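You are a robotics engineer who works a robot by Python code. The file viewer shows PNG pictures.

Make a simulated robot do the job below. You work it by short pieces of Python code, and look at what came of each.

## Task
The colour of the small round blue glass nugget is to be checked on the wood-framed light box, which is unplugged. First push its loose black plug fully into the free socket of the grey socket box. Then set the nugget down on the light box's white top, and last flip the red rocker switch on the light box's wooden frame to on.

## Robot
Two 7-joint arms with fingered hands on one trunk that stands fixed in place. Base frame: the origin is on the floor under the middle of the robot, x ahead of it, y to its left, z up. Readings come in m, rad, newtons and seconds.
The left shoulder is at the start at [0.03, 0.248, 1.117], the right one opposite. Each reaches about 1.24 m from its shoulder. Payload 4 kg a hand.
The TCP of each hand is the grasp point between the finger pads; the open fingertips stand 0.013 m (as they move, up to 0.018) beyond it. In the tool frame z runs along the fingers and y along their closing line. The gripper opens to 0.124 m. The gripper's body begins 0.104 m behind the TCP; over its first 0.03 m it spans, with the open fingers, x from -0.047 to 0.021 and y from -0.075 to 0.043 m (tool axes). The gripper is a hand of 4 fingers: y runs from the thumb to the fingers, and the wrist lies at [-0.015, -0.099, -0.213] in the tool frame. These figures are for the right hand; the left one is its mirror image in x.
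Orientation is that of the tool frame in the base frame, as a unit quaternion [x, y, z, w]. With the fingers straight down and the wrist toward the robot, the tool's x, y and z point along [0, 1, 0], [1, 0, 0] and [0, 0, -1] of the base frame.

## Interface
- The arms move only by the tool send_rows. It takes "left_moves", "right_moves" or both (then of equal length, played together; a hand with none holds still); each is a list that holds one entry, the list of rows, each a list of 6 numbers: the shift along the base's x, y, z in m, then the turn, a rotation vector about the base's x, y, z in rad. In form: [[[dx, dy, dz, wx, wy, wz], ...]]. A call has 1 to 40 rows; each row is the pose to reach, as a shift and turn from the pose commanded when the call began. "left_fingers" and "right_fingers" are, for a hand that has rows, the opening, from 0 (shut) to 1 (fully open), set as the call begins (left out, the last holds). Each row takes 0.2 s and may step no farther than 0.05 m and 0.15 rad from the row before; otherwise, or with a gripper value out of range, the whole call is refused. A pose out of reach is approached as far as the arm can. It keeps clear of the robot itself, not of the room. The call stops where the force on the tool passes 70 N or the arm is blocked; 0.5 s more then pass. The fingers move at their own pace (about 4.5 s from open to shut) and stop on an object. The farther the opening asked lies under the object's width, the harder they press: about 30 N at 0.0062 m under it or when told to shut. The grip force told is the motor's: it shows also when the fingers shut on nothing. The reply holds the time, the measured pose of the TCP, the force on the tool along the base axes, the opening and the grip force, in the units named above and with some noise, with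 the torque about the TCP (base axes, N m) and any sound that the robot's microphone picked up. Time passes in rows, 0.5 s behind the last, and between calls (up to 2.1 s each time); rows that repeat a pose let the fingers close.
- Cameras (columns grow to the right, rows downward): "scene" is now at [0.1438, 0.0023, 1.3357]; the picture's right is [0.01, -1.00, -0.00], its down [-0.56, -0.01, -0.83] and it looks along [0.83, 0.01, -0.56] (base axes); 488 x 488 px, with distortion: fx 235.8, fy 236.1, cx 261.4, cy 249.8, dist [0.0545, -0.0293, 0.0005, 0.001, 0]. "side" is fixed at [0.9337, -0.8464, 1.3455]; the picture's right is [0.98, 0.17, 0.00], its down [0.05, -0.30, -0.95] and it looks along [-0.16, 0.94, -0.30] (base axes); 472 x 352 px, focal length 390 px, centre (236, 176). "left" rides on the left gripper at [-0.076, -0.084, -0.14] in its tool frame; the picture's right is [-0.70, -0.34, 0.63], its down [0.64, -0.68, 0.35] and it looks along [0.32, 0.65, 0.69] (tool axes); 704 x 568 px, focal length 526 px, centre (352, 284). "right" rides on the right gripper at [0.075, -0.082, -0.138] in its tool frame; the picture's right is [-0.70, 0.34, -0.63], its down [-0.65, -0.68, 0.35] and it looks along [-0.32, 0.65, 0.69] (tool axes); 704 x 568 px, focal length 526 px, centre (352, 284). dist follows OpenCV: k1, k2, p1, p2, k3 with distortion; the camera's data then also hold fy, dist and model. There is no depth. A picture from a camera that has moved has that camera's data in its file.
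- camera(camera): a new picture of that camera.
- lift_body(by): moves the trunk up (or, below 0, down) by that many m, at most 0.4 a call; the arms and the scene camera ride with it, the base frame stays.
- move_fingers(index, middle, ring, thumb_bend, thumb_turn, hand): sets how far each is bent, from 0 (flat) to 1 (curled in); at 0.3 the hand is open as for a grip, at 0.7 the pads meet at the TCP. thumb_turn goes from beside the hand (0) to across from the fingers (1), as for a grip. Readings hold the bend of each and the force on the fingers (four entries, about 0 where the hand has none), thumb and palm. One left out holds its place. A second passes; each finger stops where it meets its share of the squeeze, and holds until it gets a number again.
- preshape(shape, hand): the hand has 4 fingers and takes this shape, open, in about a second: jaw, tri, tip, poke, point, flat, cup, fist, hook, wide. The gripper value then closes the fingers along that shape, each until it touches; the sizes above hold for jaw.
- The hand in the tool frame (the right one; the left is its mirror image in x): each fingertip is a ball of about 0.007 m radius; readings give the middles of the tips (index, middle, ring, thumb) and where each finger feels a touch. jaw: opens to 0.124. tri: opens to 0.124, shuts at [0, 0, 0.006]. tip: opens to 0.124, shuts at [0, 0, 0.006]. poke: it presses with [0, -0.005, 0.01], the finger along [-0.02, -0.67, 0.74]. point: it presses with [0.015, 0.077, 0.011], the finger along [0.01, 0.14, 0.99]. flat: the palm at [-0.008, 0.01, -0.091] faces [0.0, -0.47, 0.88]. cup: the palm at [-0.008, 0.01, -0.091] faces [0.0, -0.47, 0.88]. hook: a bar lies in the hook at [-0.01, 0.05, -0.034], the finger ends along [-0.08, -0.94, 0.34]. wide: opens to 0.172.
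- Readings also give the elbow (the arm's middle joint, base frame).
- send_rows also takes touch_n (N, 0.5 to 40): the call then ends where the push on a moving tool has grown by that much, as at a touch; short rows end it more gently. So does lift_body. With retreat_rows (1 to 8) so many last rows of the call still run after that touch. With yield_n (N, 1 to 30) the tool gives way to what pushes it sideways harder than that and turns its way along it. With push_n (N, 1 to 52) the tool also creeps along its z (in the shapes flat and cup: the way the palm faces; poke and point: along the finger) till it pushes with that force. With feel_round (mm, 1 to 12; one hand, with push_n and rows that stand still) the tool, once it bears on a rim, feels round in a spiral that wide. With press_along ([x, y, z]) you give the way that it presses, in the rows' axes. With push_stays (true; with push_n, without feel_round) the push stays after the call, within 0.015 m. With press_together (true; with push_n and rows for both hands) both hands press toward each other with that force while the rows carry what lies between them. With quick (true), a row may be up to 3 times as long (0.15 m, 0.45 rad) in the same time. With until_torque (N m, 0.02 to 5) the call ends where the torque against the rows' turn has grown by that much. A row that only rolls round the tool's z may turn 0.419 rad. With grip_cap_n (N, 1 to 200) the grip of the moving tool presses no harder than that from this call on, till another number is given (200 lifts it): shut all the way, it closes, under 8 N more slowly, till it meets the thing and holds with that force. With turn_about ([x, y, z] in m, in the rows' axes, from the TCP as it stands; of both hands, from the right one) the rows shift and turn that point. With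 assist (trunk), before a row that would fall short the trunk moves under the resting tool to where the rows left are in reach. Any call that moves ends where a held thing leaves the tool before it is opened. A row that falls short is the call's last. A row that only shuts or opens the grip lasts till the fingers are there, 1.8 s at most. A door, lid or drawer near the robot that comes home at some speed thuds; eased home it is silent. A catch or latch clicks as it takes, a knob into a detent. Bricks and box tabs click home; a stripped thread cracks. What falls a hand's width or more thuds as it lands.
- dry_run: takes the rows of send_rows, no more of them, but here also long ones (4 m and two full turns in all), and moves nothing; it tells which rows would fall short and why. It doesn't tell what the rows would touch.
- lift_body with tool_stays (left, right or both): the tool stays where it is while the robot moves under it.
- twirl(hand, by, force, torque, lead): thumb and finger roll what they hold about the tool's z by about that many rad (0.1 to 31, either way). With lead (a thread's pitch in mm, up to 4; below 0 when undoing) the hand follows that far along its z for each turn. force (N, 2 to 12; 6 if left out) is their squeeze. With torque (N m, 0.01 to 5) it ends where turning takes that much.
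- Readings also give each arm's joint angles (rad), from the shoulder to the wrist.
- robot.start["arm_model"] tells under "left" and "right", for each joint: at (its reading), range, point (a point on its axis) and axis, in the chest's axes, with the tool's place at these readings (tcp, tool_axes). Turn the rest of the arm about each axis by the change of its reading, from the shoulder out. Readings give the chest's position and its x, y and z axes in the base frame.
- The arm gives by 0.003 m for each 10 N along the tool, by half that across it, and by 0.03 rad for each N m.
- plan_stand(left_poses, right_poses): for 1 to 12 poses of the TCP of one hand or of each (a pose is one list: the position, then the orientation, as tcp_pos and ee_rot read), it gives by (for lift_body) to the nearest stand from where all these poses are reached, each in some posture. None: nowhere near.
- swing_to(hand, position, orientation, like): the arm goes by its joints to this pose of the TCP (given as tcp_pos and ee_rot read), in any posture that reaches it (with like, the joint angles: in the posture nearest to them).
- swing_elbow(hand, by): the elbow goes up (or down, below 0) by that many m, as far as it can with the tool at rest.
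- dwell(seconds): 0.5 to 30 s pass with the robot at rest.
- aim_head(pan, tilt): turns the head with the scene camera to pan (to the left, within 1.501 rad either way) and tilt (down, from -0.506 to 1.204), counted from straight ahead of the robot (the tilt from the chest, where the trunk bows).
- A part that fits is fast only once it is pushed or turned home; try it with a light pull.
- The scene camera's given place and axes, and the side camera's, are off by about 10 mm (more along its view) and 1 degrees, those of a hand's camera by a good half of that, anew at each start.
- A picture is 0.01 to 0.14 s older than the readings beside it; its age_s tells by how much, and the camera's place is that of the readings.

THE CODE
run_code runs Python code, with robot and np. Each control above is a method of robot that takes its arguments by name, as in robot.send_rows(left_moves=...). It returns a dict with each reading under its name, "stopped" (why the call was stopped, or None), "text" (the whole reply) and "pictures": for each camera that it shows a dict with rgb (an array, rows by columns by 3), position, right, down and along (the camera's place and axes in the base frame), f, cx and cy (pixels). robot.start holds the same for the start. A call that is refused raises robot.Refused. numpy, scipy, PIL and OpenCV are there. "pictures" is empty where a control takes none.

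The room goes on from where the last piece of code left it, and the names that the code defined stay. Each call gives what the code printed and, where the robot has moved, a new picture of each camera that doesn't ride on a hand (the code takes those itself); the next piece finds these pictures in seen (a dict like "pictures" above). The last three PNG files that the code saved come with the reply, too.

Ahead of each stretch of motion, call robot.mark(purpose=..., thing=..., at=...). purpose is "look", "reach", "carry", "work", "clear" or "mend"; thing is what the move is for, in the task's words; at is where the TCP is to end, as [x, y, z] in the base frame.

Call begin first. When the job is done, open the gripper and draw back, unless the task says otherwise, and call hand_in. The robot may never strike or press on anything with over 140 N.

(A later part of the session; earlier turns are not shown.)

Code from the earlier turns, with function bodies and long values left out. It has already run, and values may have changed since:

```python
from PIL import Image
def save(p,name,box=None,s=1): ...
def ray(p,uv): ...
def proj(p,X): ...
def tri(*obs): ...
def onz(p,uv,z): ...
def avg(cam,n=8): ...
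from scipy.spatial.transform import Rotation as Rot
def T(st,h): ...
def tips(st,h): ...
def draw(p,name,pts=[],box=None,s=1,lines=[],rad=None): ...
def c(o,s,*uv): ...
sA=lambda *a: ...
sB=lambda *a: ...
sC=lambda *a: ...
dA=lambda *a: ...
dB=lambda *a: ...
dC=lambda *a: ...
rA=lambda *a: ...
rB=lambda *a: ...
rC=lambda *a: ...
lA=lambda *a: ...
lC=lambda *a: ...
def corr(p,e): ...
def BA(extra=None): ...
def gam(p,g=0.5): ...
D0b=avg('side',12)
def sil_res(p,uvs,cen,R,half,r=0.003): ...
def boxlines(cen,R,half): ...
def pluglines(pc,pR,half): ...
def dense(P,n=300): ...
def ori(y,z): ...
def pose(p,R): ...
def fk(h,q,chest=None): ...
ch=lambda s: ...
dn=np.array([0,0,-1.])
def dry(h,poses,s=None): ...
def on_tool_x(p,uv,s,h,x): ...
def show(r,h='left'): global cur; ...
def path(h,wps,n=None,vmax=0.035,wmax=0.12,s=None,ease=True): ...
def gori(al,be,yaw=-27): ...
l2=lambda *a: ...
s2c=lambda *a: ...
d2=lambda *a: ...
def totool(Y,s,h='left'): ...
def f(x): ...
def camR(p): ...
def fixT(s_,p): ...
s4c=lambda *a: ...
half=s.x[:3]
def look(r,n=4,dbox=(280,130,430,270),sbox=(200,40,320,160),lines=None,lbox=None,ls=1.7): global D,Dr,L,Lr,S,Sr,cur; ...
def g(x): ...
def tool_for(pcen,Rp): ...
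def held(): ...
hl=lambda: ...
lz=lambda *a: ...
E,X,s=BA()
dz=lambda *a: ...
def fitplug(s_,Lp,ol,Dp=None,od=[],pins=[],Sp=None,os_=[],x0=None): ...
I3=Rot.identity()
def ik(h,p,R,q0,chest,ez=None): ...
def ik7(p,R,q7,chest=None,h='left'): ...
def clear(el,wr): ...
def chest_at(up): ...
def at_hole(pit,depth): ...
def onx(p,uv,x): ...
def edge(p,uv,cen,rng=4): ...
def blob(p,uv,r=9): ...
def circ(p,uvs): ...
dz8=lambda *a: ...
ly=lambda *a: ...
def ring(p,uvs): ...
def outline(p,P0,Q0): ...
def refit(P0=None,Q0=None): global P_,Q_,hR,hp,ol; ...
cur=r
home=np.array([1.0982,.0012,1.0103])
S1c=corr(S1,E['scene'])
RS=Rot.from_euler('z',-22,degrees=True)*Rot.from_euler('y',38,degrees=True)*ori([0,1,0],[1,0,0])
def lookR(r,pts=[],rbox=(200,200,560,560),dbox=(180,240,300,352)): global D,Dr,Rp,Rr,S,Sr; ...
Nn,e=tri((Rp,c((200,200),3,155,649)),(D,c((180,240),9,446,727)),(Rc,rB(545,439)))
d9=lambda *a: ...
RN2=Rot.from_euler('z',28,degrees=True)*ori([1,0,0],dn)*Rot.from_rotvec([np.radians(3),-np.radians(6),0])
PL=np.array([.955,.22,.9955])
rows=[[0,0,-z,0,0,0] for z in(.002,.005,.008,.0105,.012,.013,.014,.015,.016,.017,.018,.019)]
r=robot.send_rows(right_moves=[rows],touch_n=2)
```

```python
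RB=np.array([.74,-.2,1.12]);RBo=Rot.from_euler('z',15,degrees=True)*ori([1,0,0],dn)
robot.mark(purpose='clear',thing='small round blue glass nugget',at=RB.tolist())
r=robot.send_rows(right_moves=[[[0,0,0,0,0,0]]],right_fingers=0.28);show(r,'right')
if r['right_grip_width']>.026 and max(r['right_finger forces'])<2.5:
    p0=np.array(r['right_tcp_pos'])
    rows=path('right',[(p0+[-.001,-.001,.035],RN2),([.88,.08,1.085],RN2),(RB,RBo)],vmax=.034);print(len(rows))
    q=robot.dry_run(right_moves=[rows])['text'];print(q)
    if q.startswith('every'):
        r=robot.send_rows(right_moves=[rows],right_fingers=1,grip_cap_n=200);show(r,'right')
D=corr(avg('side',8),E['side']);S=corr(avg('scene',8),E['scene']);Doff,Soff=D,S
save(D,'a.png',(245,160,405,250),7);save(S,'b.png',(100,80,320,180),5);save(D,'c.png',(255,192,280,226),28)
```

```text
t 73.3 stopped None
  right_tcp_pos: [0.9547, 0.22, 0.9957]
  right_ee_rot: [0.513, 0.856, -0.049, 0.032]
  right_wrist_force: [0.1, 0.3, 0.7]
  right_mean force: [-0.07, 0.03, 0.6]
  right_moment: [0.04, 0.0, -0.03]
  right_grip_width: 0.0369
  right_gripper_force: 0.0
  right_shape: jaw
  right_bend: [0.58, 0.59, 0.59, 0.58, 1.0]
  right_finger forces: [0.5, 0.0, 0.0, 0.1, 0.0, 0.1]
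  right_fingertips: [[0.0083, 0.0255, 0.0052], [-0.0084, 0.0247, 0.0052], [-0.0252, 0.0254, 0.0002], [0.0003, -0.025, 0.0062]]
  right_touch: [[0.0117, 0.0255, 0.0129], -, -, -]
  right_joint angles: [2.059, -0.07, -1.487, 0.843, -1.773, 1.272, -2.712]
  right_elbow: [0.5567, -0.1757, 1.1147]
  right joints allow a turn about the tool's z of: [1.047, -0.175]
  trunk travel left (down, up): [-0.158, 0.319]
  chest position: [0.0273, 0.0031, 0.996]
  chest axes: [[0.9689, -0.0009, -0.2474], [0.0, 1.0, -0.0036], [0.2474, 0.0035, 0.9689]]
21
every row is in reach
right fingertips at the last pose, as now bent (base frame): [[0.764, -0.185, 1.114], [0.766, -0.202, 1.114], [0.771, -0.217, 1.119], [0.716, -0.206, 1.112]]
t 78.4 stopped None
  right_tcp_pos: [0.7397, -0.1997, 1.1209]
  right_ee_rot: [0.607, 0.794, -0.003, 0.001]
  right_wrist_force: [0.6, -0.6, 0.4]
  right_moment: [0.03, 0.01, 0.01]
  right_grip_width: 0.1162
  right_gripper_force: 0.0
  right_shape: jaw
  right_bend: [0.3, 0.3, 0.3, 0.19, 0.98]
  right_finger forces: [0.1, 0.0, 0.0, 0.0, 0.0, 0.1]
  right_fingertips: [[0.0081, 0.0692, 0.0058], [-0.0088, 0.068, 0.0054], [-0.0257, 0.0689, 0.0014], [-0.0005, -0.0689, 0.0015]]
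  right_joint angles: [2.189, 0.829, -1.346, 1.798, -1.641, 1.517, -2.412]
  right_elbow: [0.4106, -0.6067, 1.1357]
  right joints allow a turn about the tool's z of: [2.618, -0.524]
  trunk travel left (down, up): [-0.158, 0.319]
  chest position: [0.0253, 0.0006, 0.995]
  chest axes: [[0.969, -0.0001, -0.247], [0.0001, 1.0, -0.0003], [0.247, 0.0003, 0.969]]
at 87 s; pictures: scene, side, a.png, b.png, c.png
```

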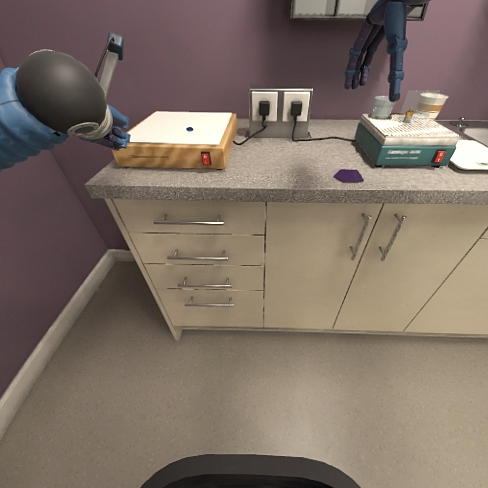

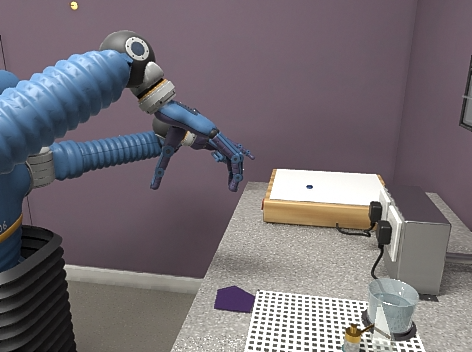

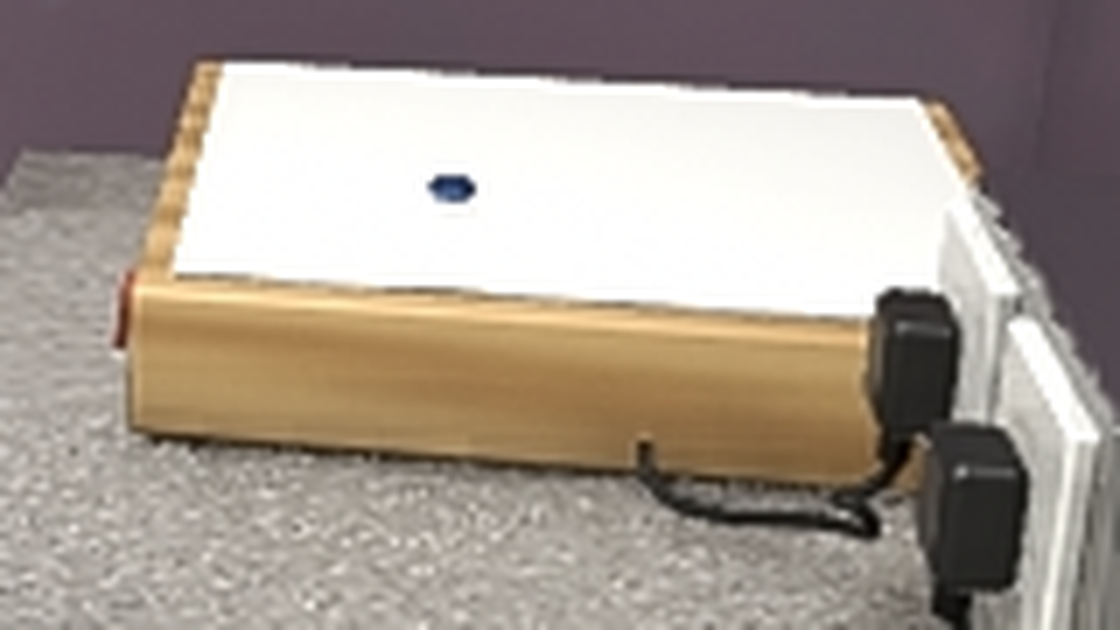

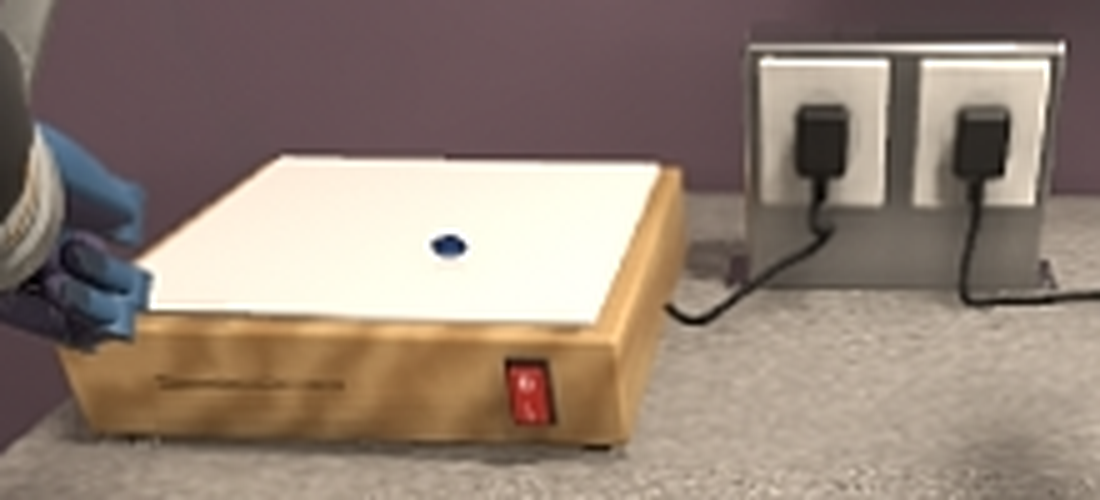

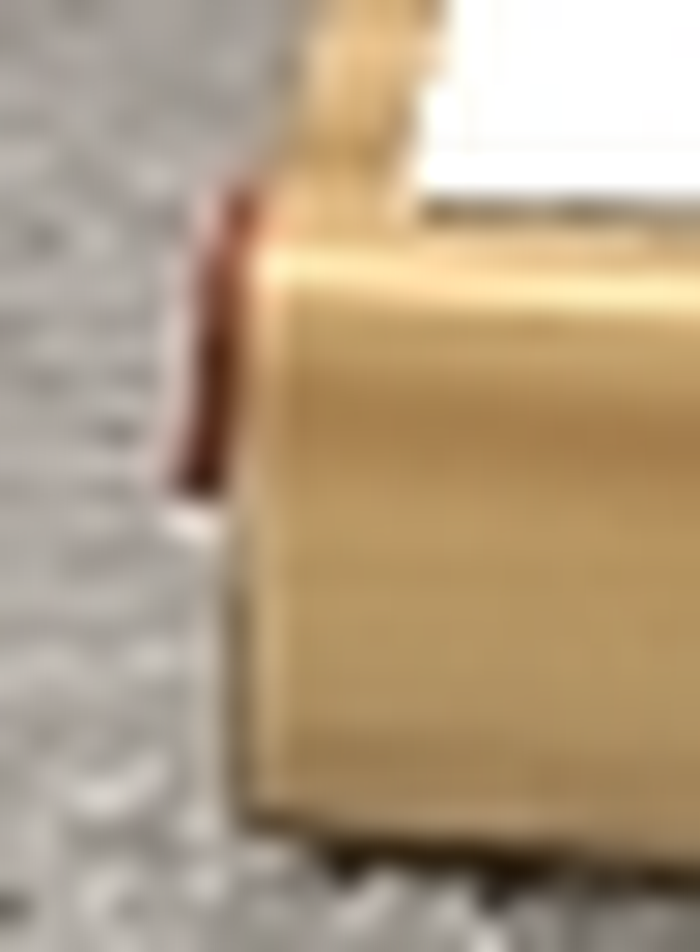

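```python
IT=np.array(cur['left_fingertips'][0]);print(IT)
robot.mark(purpose='reach',thing='red rocker switch',at=(np.array([.822,.157,.940])-RS.apply(IT)).tolist())
rows=path('left',[(np.array([.785,.21,.985])-RS.apply(IT),RS),(np.array([.80,.157,.946])-RS.apply(IT),RS)],vmax=.024);print(len(rows))
q=robot.dry_run(left_moves=[rows])['text'];print(q)
if q.startswith('every'):
    r=robot.send_rows(left_moves=[rows]);show(r)
    look(r,n=6,dbox=(200,150,300,250),sbox=(140,90,260,210),lbox=(200,170,480,450),ls=4,lines=[((.831,.150,.9407),(.831,.164,.9407))]);print(tips(cur,'left'))
```

```text
[-0.0153  0.0773  0.005 ]
12
every row is in reach
left fingertips at the last pose, as now bent (base frame): [[0.798, 0.156, 0.945], [0.696, 0.102, 0.971], [0.683, 0.106, 0.964], [0.764, 0.139, 0.971]]
t 91.2 stopped None
  left_tcp_pos: [0.757, 0.09, 0.9356]
  left_ee_rot: [0.171, 0.883, -0.081, 0.43]
  left_wrist_force: [0.5, 0.8, 0.2]
  left_moment: [-0.04, -0.03, 0.02]
  left_grip_width: 0.0
  left_gripper_force: 0.1
  left_shape: point
  left_bend: [0.25, 1.0, 1.0, 1.0, 0.88]
  left_finger forces: [0.1, 0.0, 0.0, 0.1, 0.0, 0.1]
  left_fingertips: [[-0.0153, 0.0773, 0.005], [0.011, -0.0117, -0.0693], [0.0246, -0.0136, -0.0763], [-0.0203, 0.0476, -0.0315]]
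  left_joint angles: [1.724, 0.642, -1.309, 2.18, 0.525, -1.974, 2.676]
  left_elbow: [0.4993, 0.5331, 0.9584]
  left joints allow a turn about the tool's z of: [6.283, -0.349]
  trunk travel left (down, up): [-0.158, 0.319]
  chest position: [0.0271, -0.0009, 0.996]
  chest axes: [[0.969, 0.0001, -0.247], [0.0001, 1.0, 0.0008], [0.247, -0.0008, 0.969]]
tcp by camera [0.7597 0.0895 0.9361] [ 0.1719  0.8821 -0.0815  0.4309]
[[0.8009 0.1562 0.9454]
 [0.6983 0.1015 0.97  ]
 [0.6847 0.1049 0.9636]
 [0.7659 0.1382 0.9717]]
at 99 s; pictures: scene, side, a.png, b.png, c.png
```

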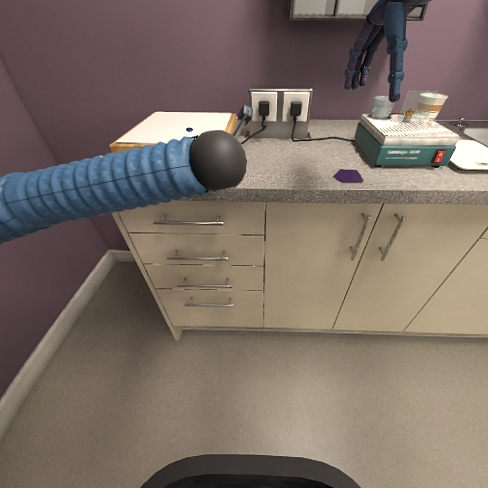

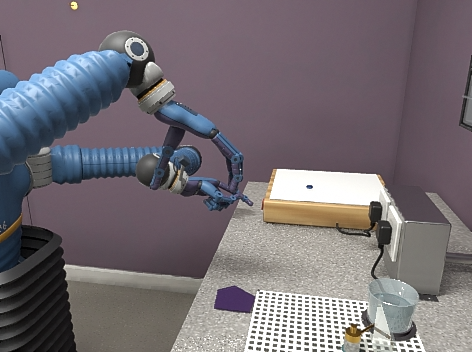

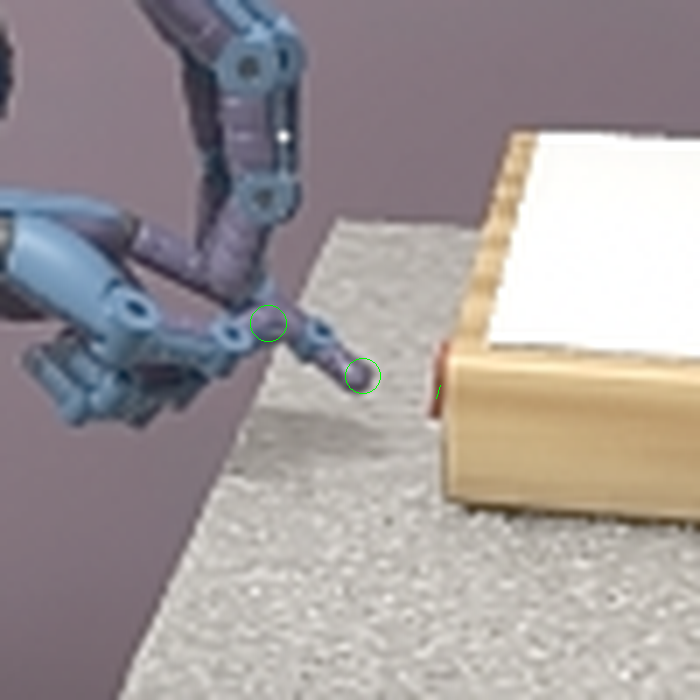

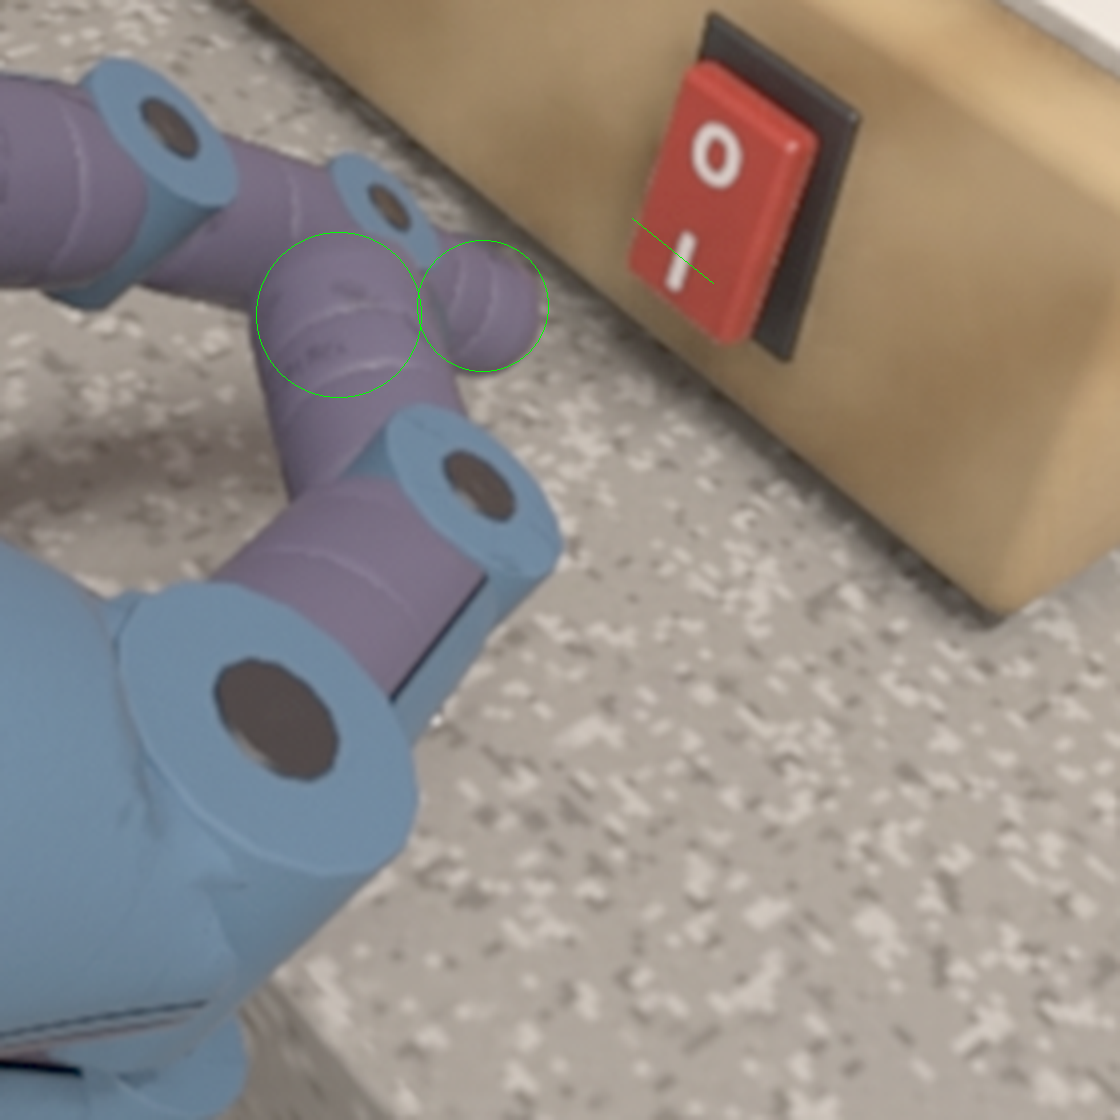

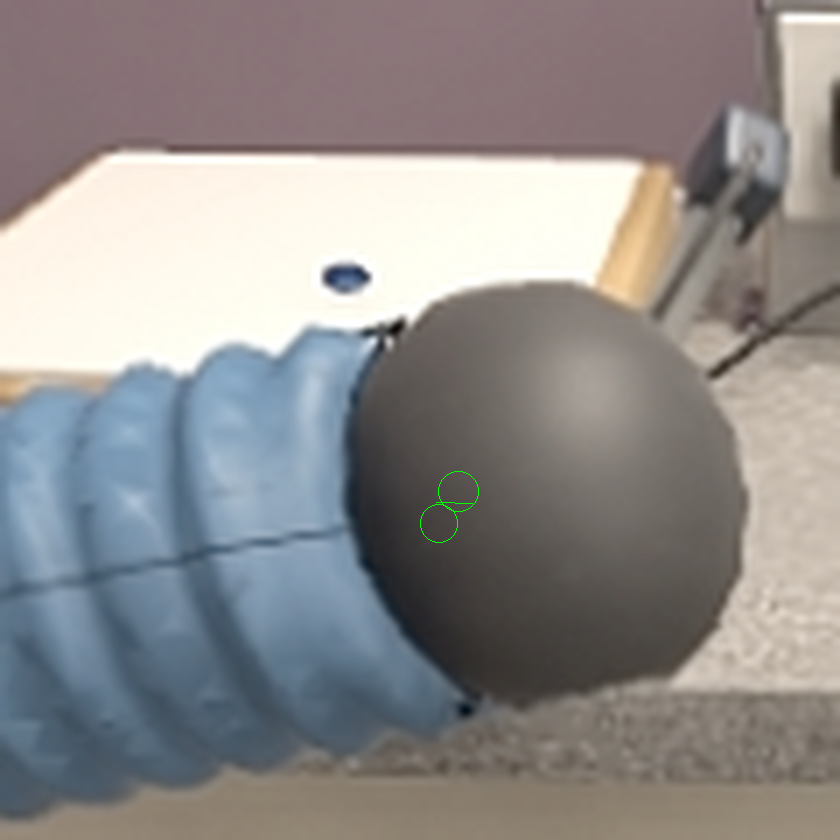

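```python
Loff=L
print(tri((L,c((200,170),4,682,262)),(S1c,c((190,140),24,371,510))))
robot.mark(purpose='work',thing='red rocker switch',at=[0.787,0.089,0.931])
xs=[.004,.009,.014,.018,.021,.023,.0245,.026,.0275,.029,.0305,.032,.0335]
rows=[[x,-.0007*min(1,x/.018),-.005*min(1,x/.018),0,0,0] for x in xs]
rows+=[[.0335-b,-.0007,-.005+z,0,0,0] for b,z in((.006,0),(.016,.001),(.025,.004),(.029,.006))]
r=robot.send_rows(left_moves=[rows],touch_n=8,retreat_rows=4);show(r)
look(r,n=6,dbox=(240,150,400,250),sbox=(100,90,260,210),lbox=(200,170,480,450),ls=4,lines=[]);print(tips(cur,'left'))
save(L,'c.png')
```

```text
(array([0.8324, 0.1568, 0.9395]), [0.0008, 0.0008])
t 103.9 stopped None
  left_tcp_pos: [0.7562, 0.0892, 0.9371]
  left_ee_rot: [0.173, 0.882, -0.08, 0.43]
  left_wrist_force: [0.1, 0.4, -0.4]
  left_moment: [-0.03, 0.0, 0.01]
  left_grip_width: 0.1162
  left_gripper_force: 0.2
  left_shape: point
  left_bend: [0.25, 1.0, 1.0, 1.0, 0.88]
  left_finger forces: [0.0, 0.1, 0.1, 0.1, 0.1, 0.0]
  left_fingertips: [[-0.0151, 0.0768, 0.0039], [0.011, -0.0117, -0.0693], [0.0246, -0.0136, -0.0763], [-0.0203, 0.0476, -0.0315]]
  left_joint angles: [1.721, 0.641, -1.304, 2.183, 0.524, -1.977, 2.672]
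  left_elbow: [0.4931, 0.5305, 0.9583]
  left joints allow a turn about the tool's z of: [6.283, -0.349]
  a touch in row 12; it went on from row 14
  trunk travel left (down, up): [-0.159, 0.319]
  chest position: [0.0271, -0.0009, 0.9962]
  chest axes: [[0.9691, 0.0002, -0.2466], [0.0, 1.0, 0.0008], [0.2466, -0.0008, 0.9691]]
  heard: click
tcp by camera [0.7571 0.0895 0.9376] [ 0.1735  0.8823 -0.0801  0.4301]
[[0.7974 0.156  0.9476]
 [0.6958 0.1014 0.9716]
 [0.6822 0.1049 0.9652]
 [0.7635 0.138  0.9734]]
at 112 s; pictures: scene, side, a.png, b.png, c.png
```

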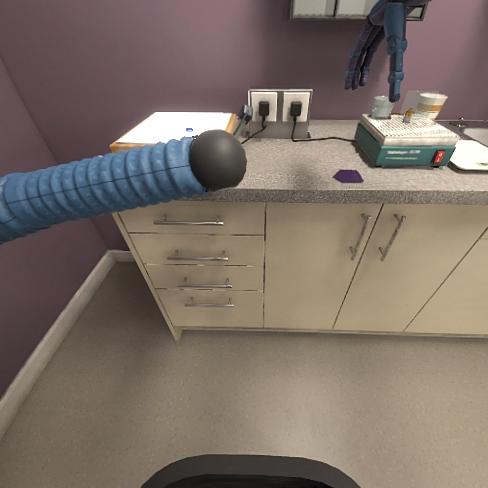

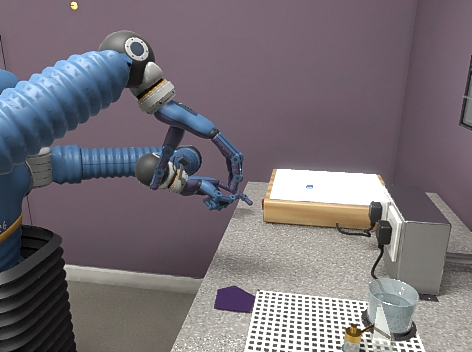

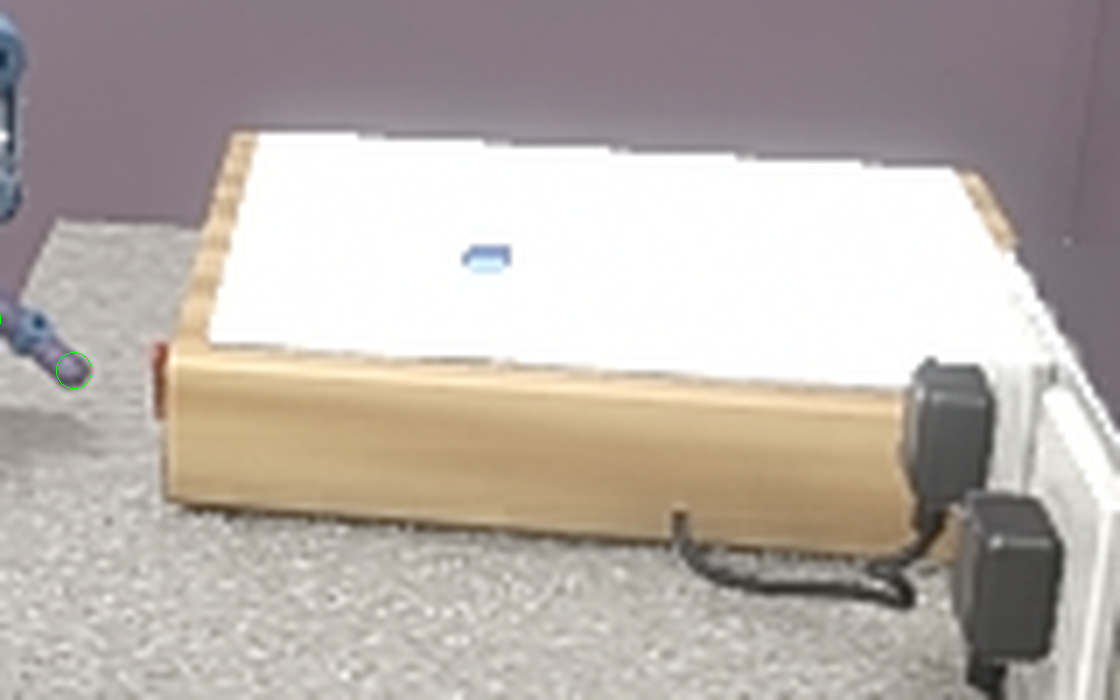

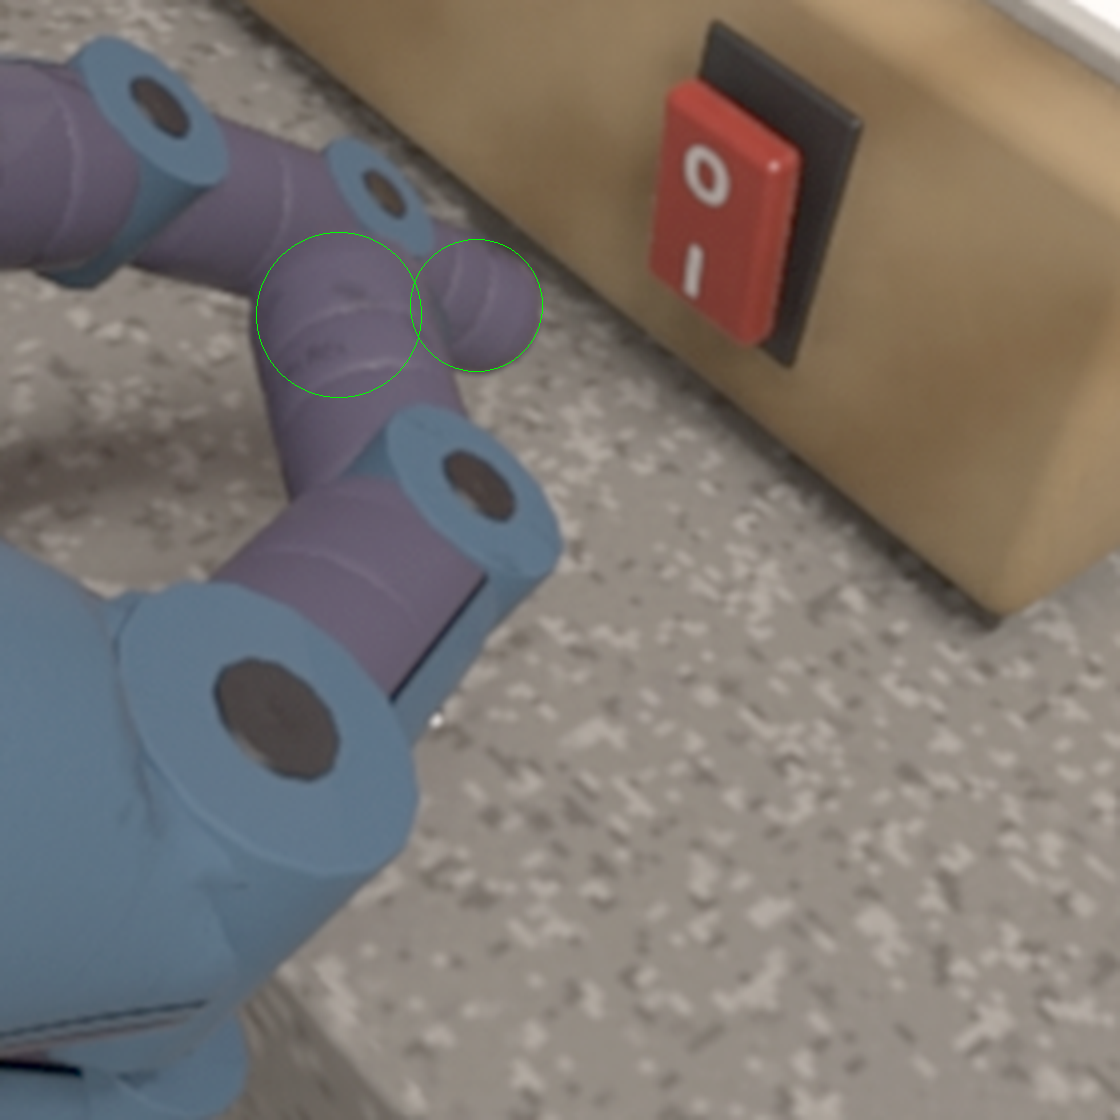

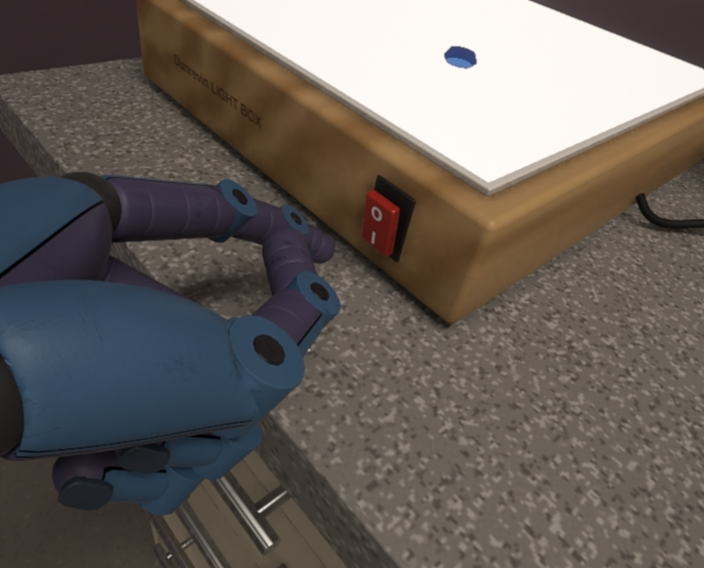

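```python
END=np.array([.70,.29,1.09])
rows=path('left',[([.735,.13,.99],RS),(END,RS)],vmax=.03)
q=robot.dry_run(left_moves=[rows])['text'];print(q)
if q.startswith('every'):
    robot.mark(purpose='clear',thing='red rocker switch',at=END.tolist())
    r=robot.send_rows(left_moves=[rows]);print(r['stopped'],'leant' in r['text'])
    r=robot.preshape(shape='jaw',hand='left');show(r)
D=avg('side',6);S=avg('scene',6)
save(S,'a.png',(80,70,488,210),3.5)
Image.fromarray(np.hstack([D0b['rgb'][150:,190:],D['rgb'][150:,190:]])).resize((1410,505),Image.LANCZOS).save('b.png')
draw(gam(corr(D,E['side']),.6),'c.png',[],(335,185,400,255),12,boxlines(home,I3,half))
```

```text
every row is in reach
left fingertips at the last pose, as now bent (base frame): [[0.738, 0.356, 1.098], [0.637, 0.302, 1.125], [0.624, 0.306, 1.117], [0.705, 0.339, 1.124]]
None False
t 119.2 stopped None
  left_tcp_pos: [0.6992, 0.2892, 1.09]
  left_ee_rot: [0.171, 0.883, -0.085, 0.43]
  left_wrist_force: [-0.1, 0.4, -0.4]
  left_moment: [0.02, 0.01, 0.03]
  left_grip_width: 0.1004
  left_gripper_force: 0.0
  left_shape: jaw
  left_bend: [0.3, 0.37, 0.34, 0.41, 0.98]
  left_finger forces: [0.0, 0.0, 0.0, 0.0, 0.0, 0.1]
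  left_fingertips: [[-0.0081, 0.0691, 0.0054], [0.0086, 0.0582, 0.005], [0.0257, 0.0638, 0.001], [-0.0011, -0.0643, 0.0025]]
  left_joint angles: [1.841, 1.035, -1.044, 2.276, 0.829, -1.871, 2.407]
  left_elbow: [0.3524, 0.6803, 1.0147]
  trunk travel left (down, up): [-0.159, 0.319]
  chest position: [0.0258, 0.0008, 0.9957]
  chest axes: [[0.9695, -0.0001, -0.2452], [0.0, 1.0, -0.0005], [0.2452, 0.0005, 0.9695]]
at 126 s; pictures: scene, side, a.png, b.png, c.png
```

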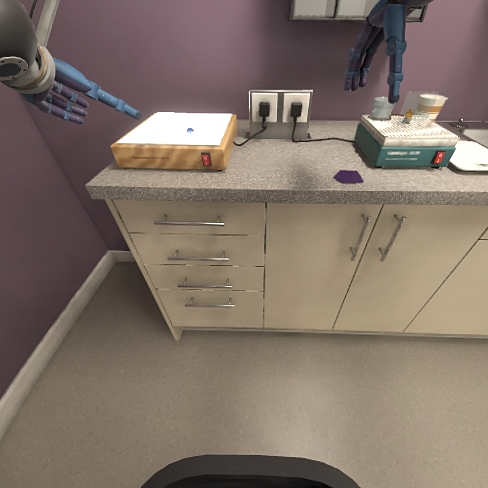

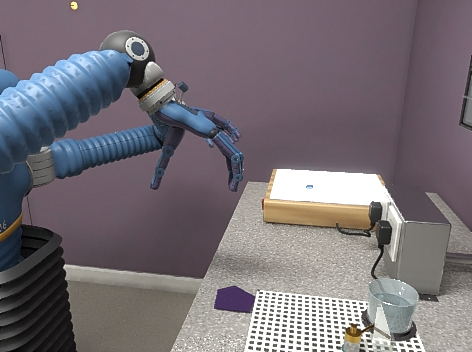

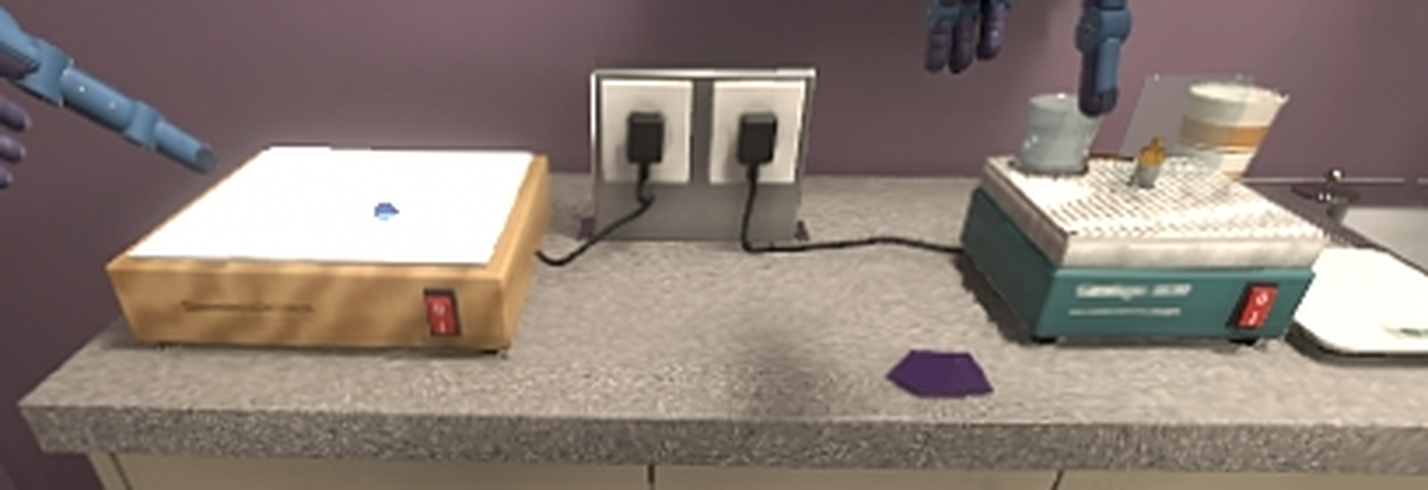

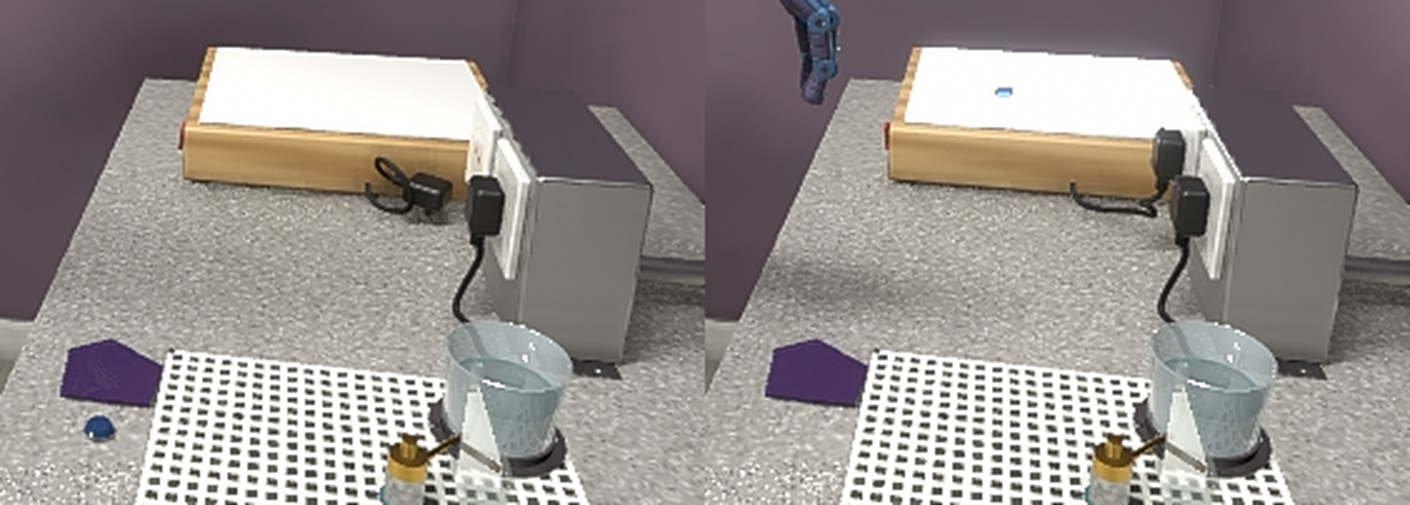

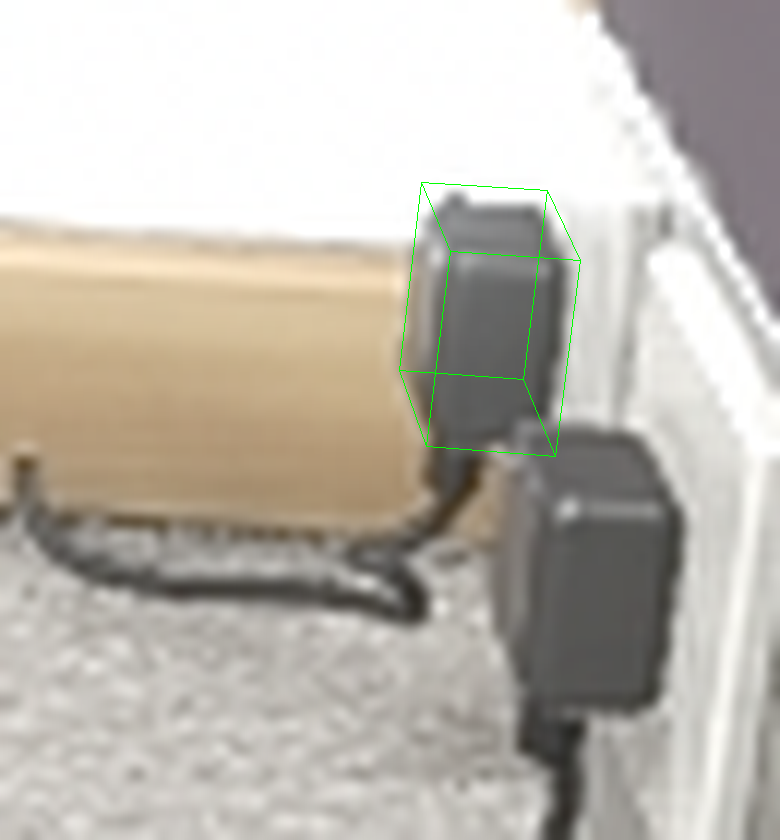

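Request:
hand_in()

```text
Handed in.
```

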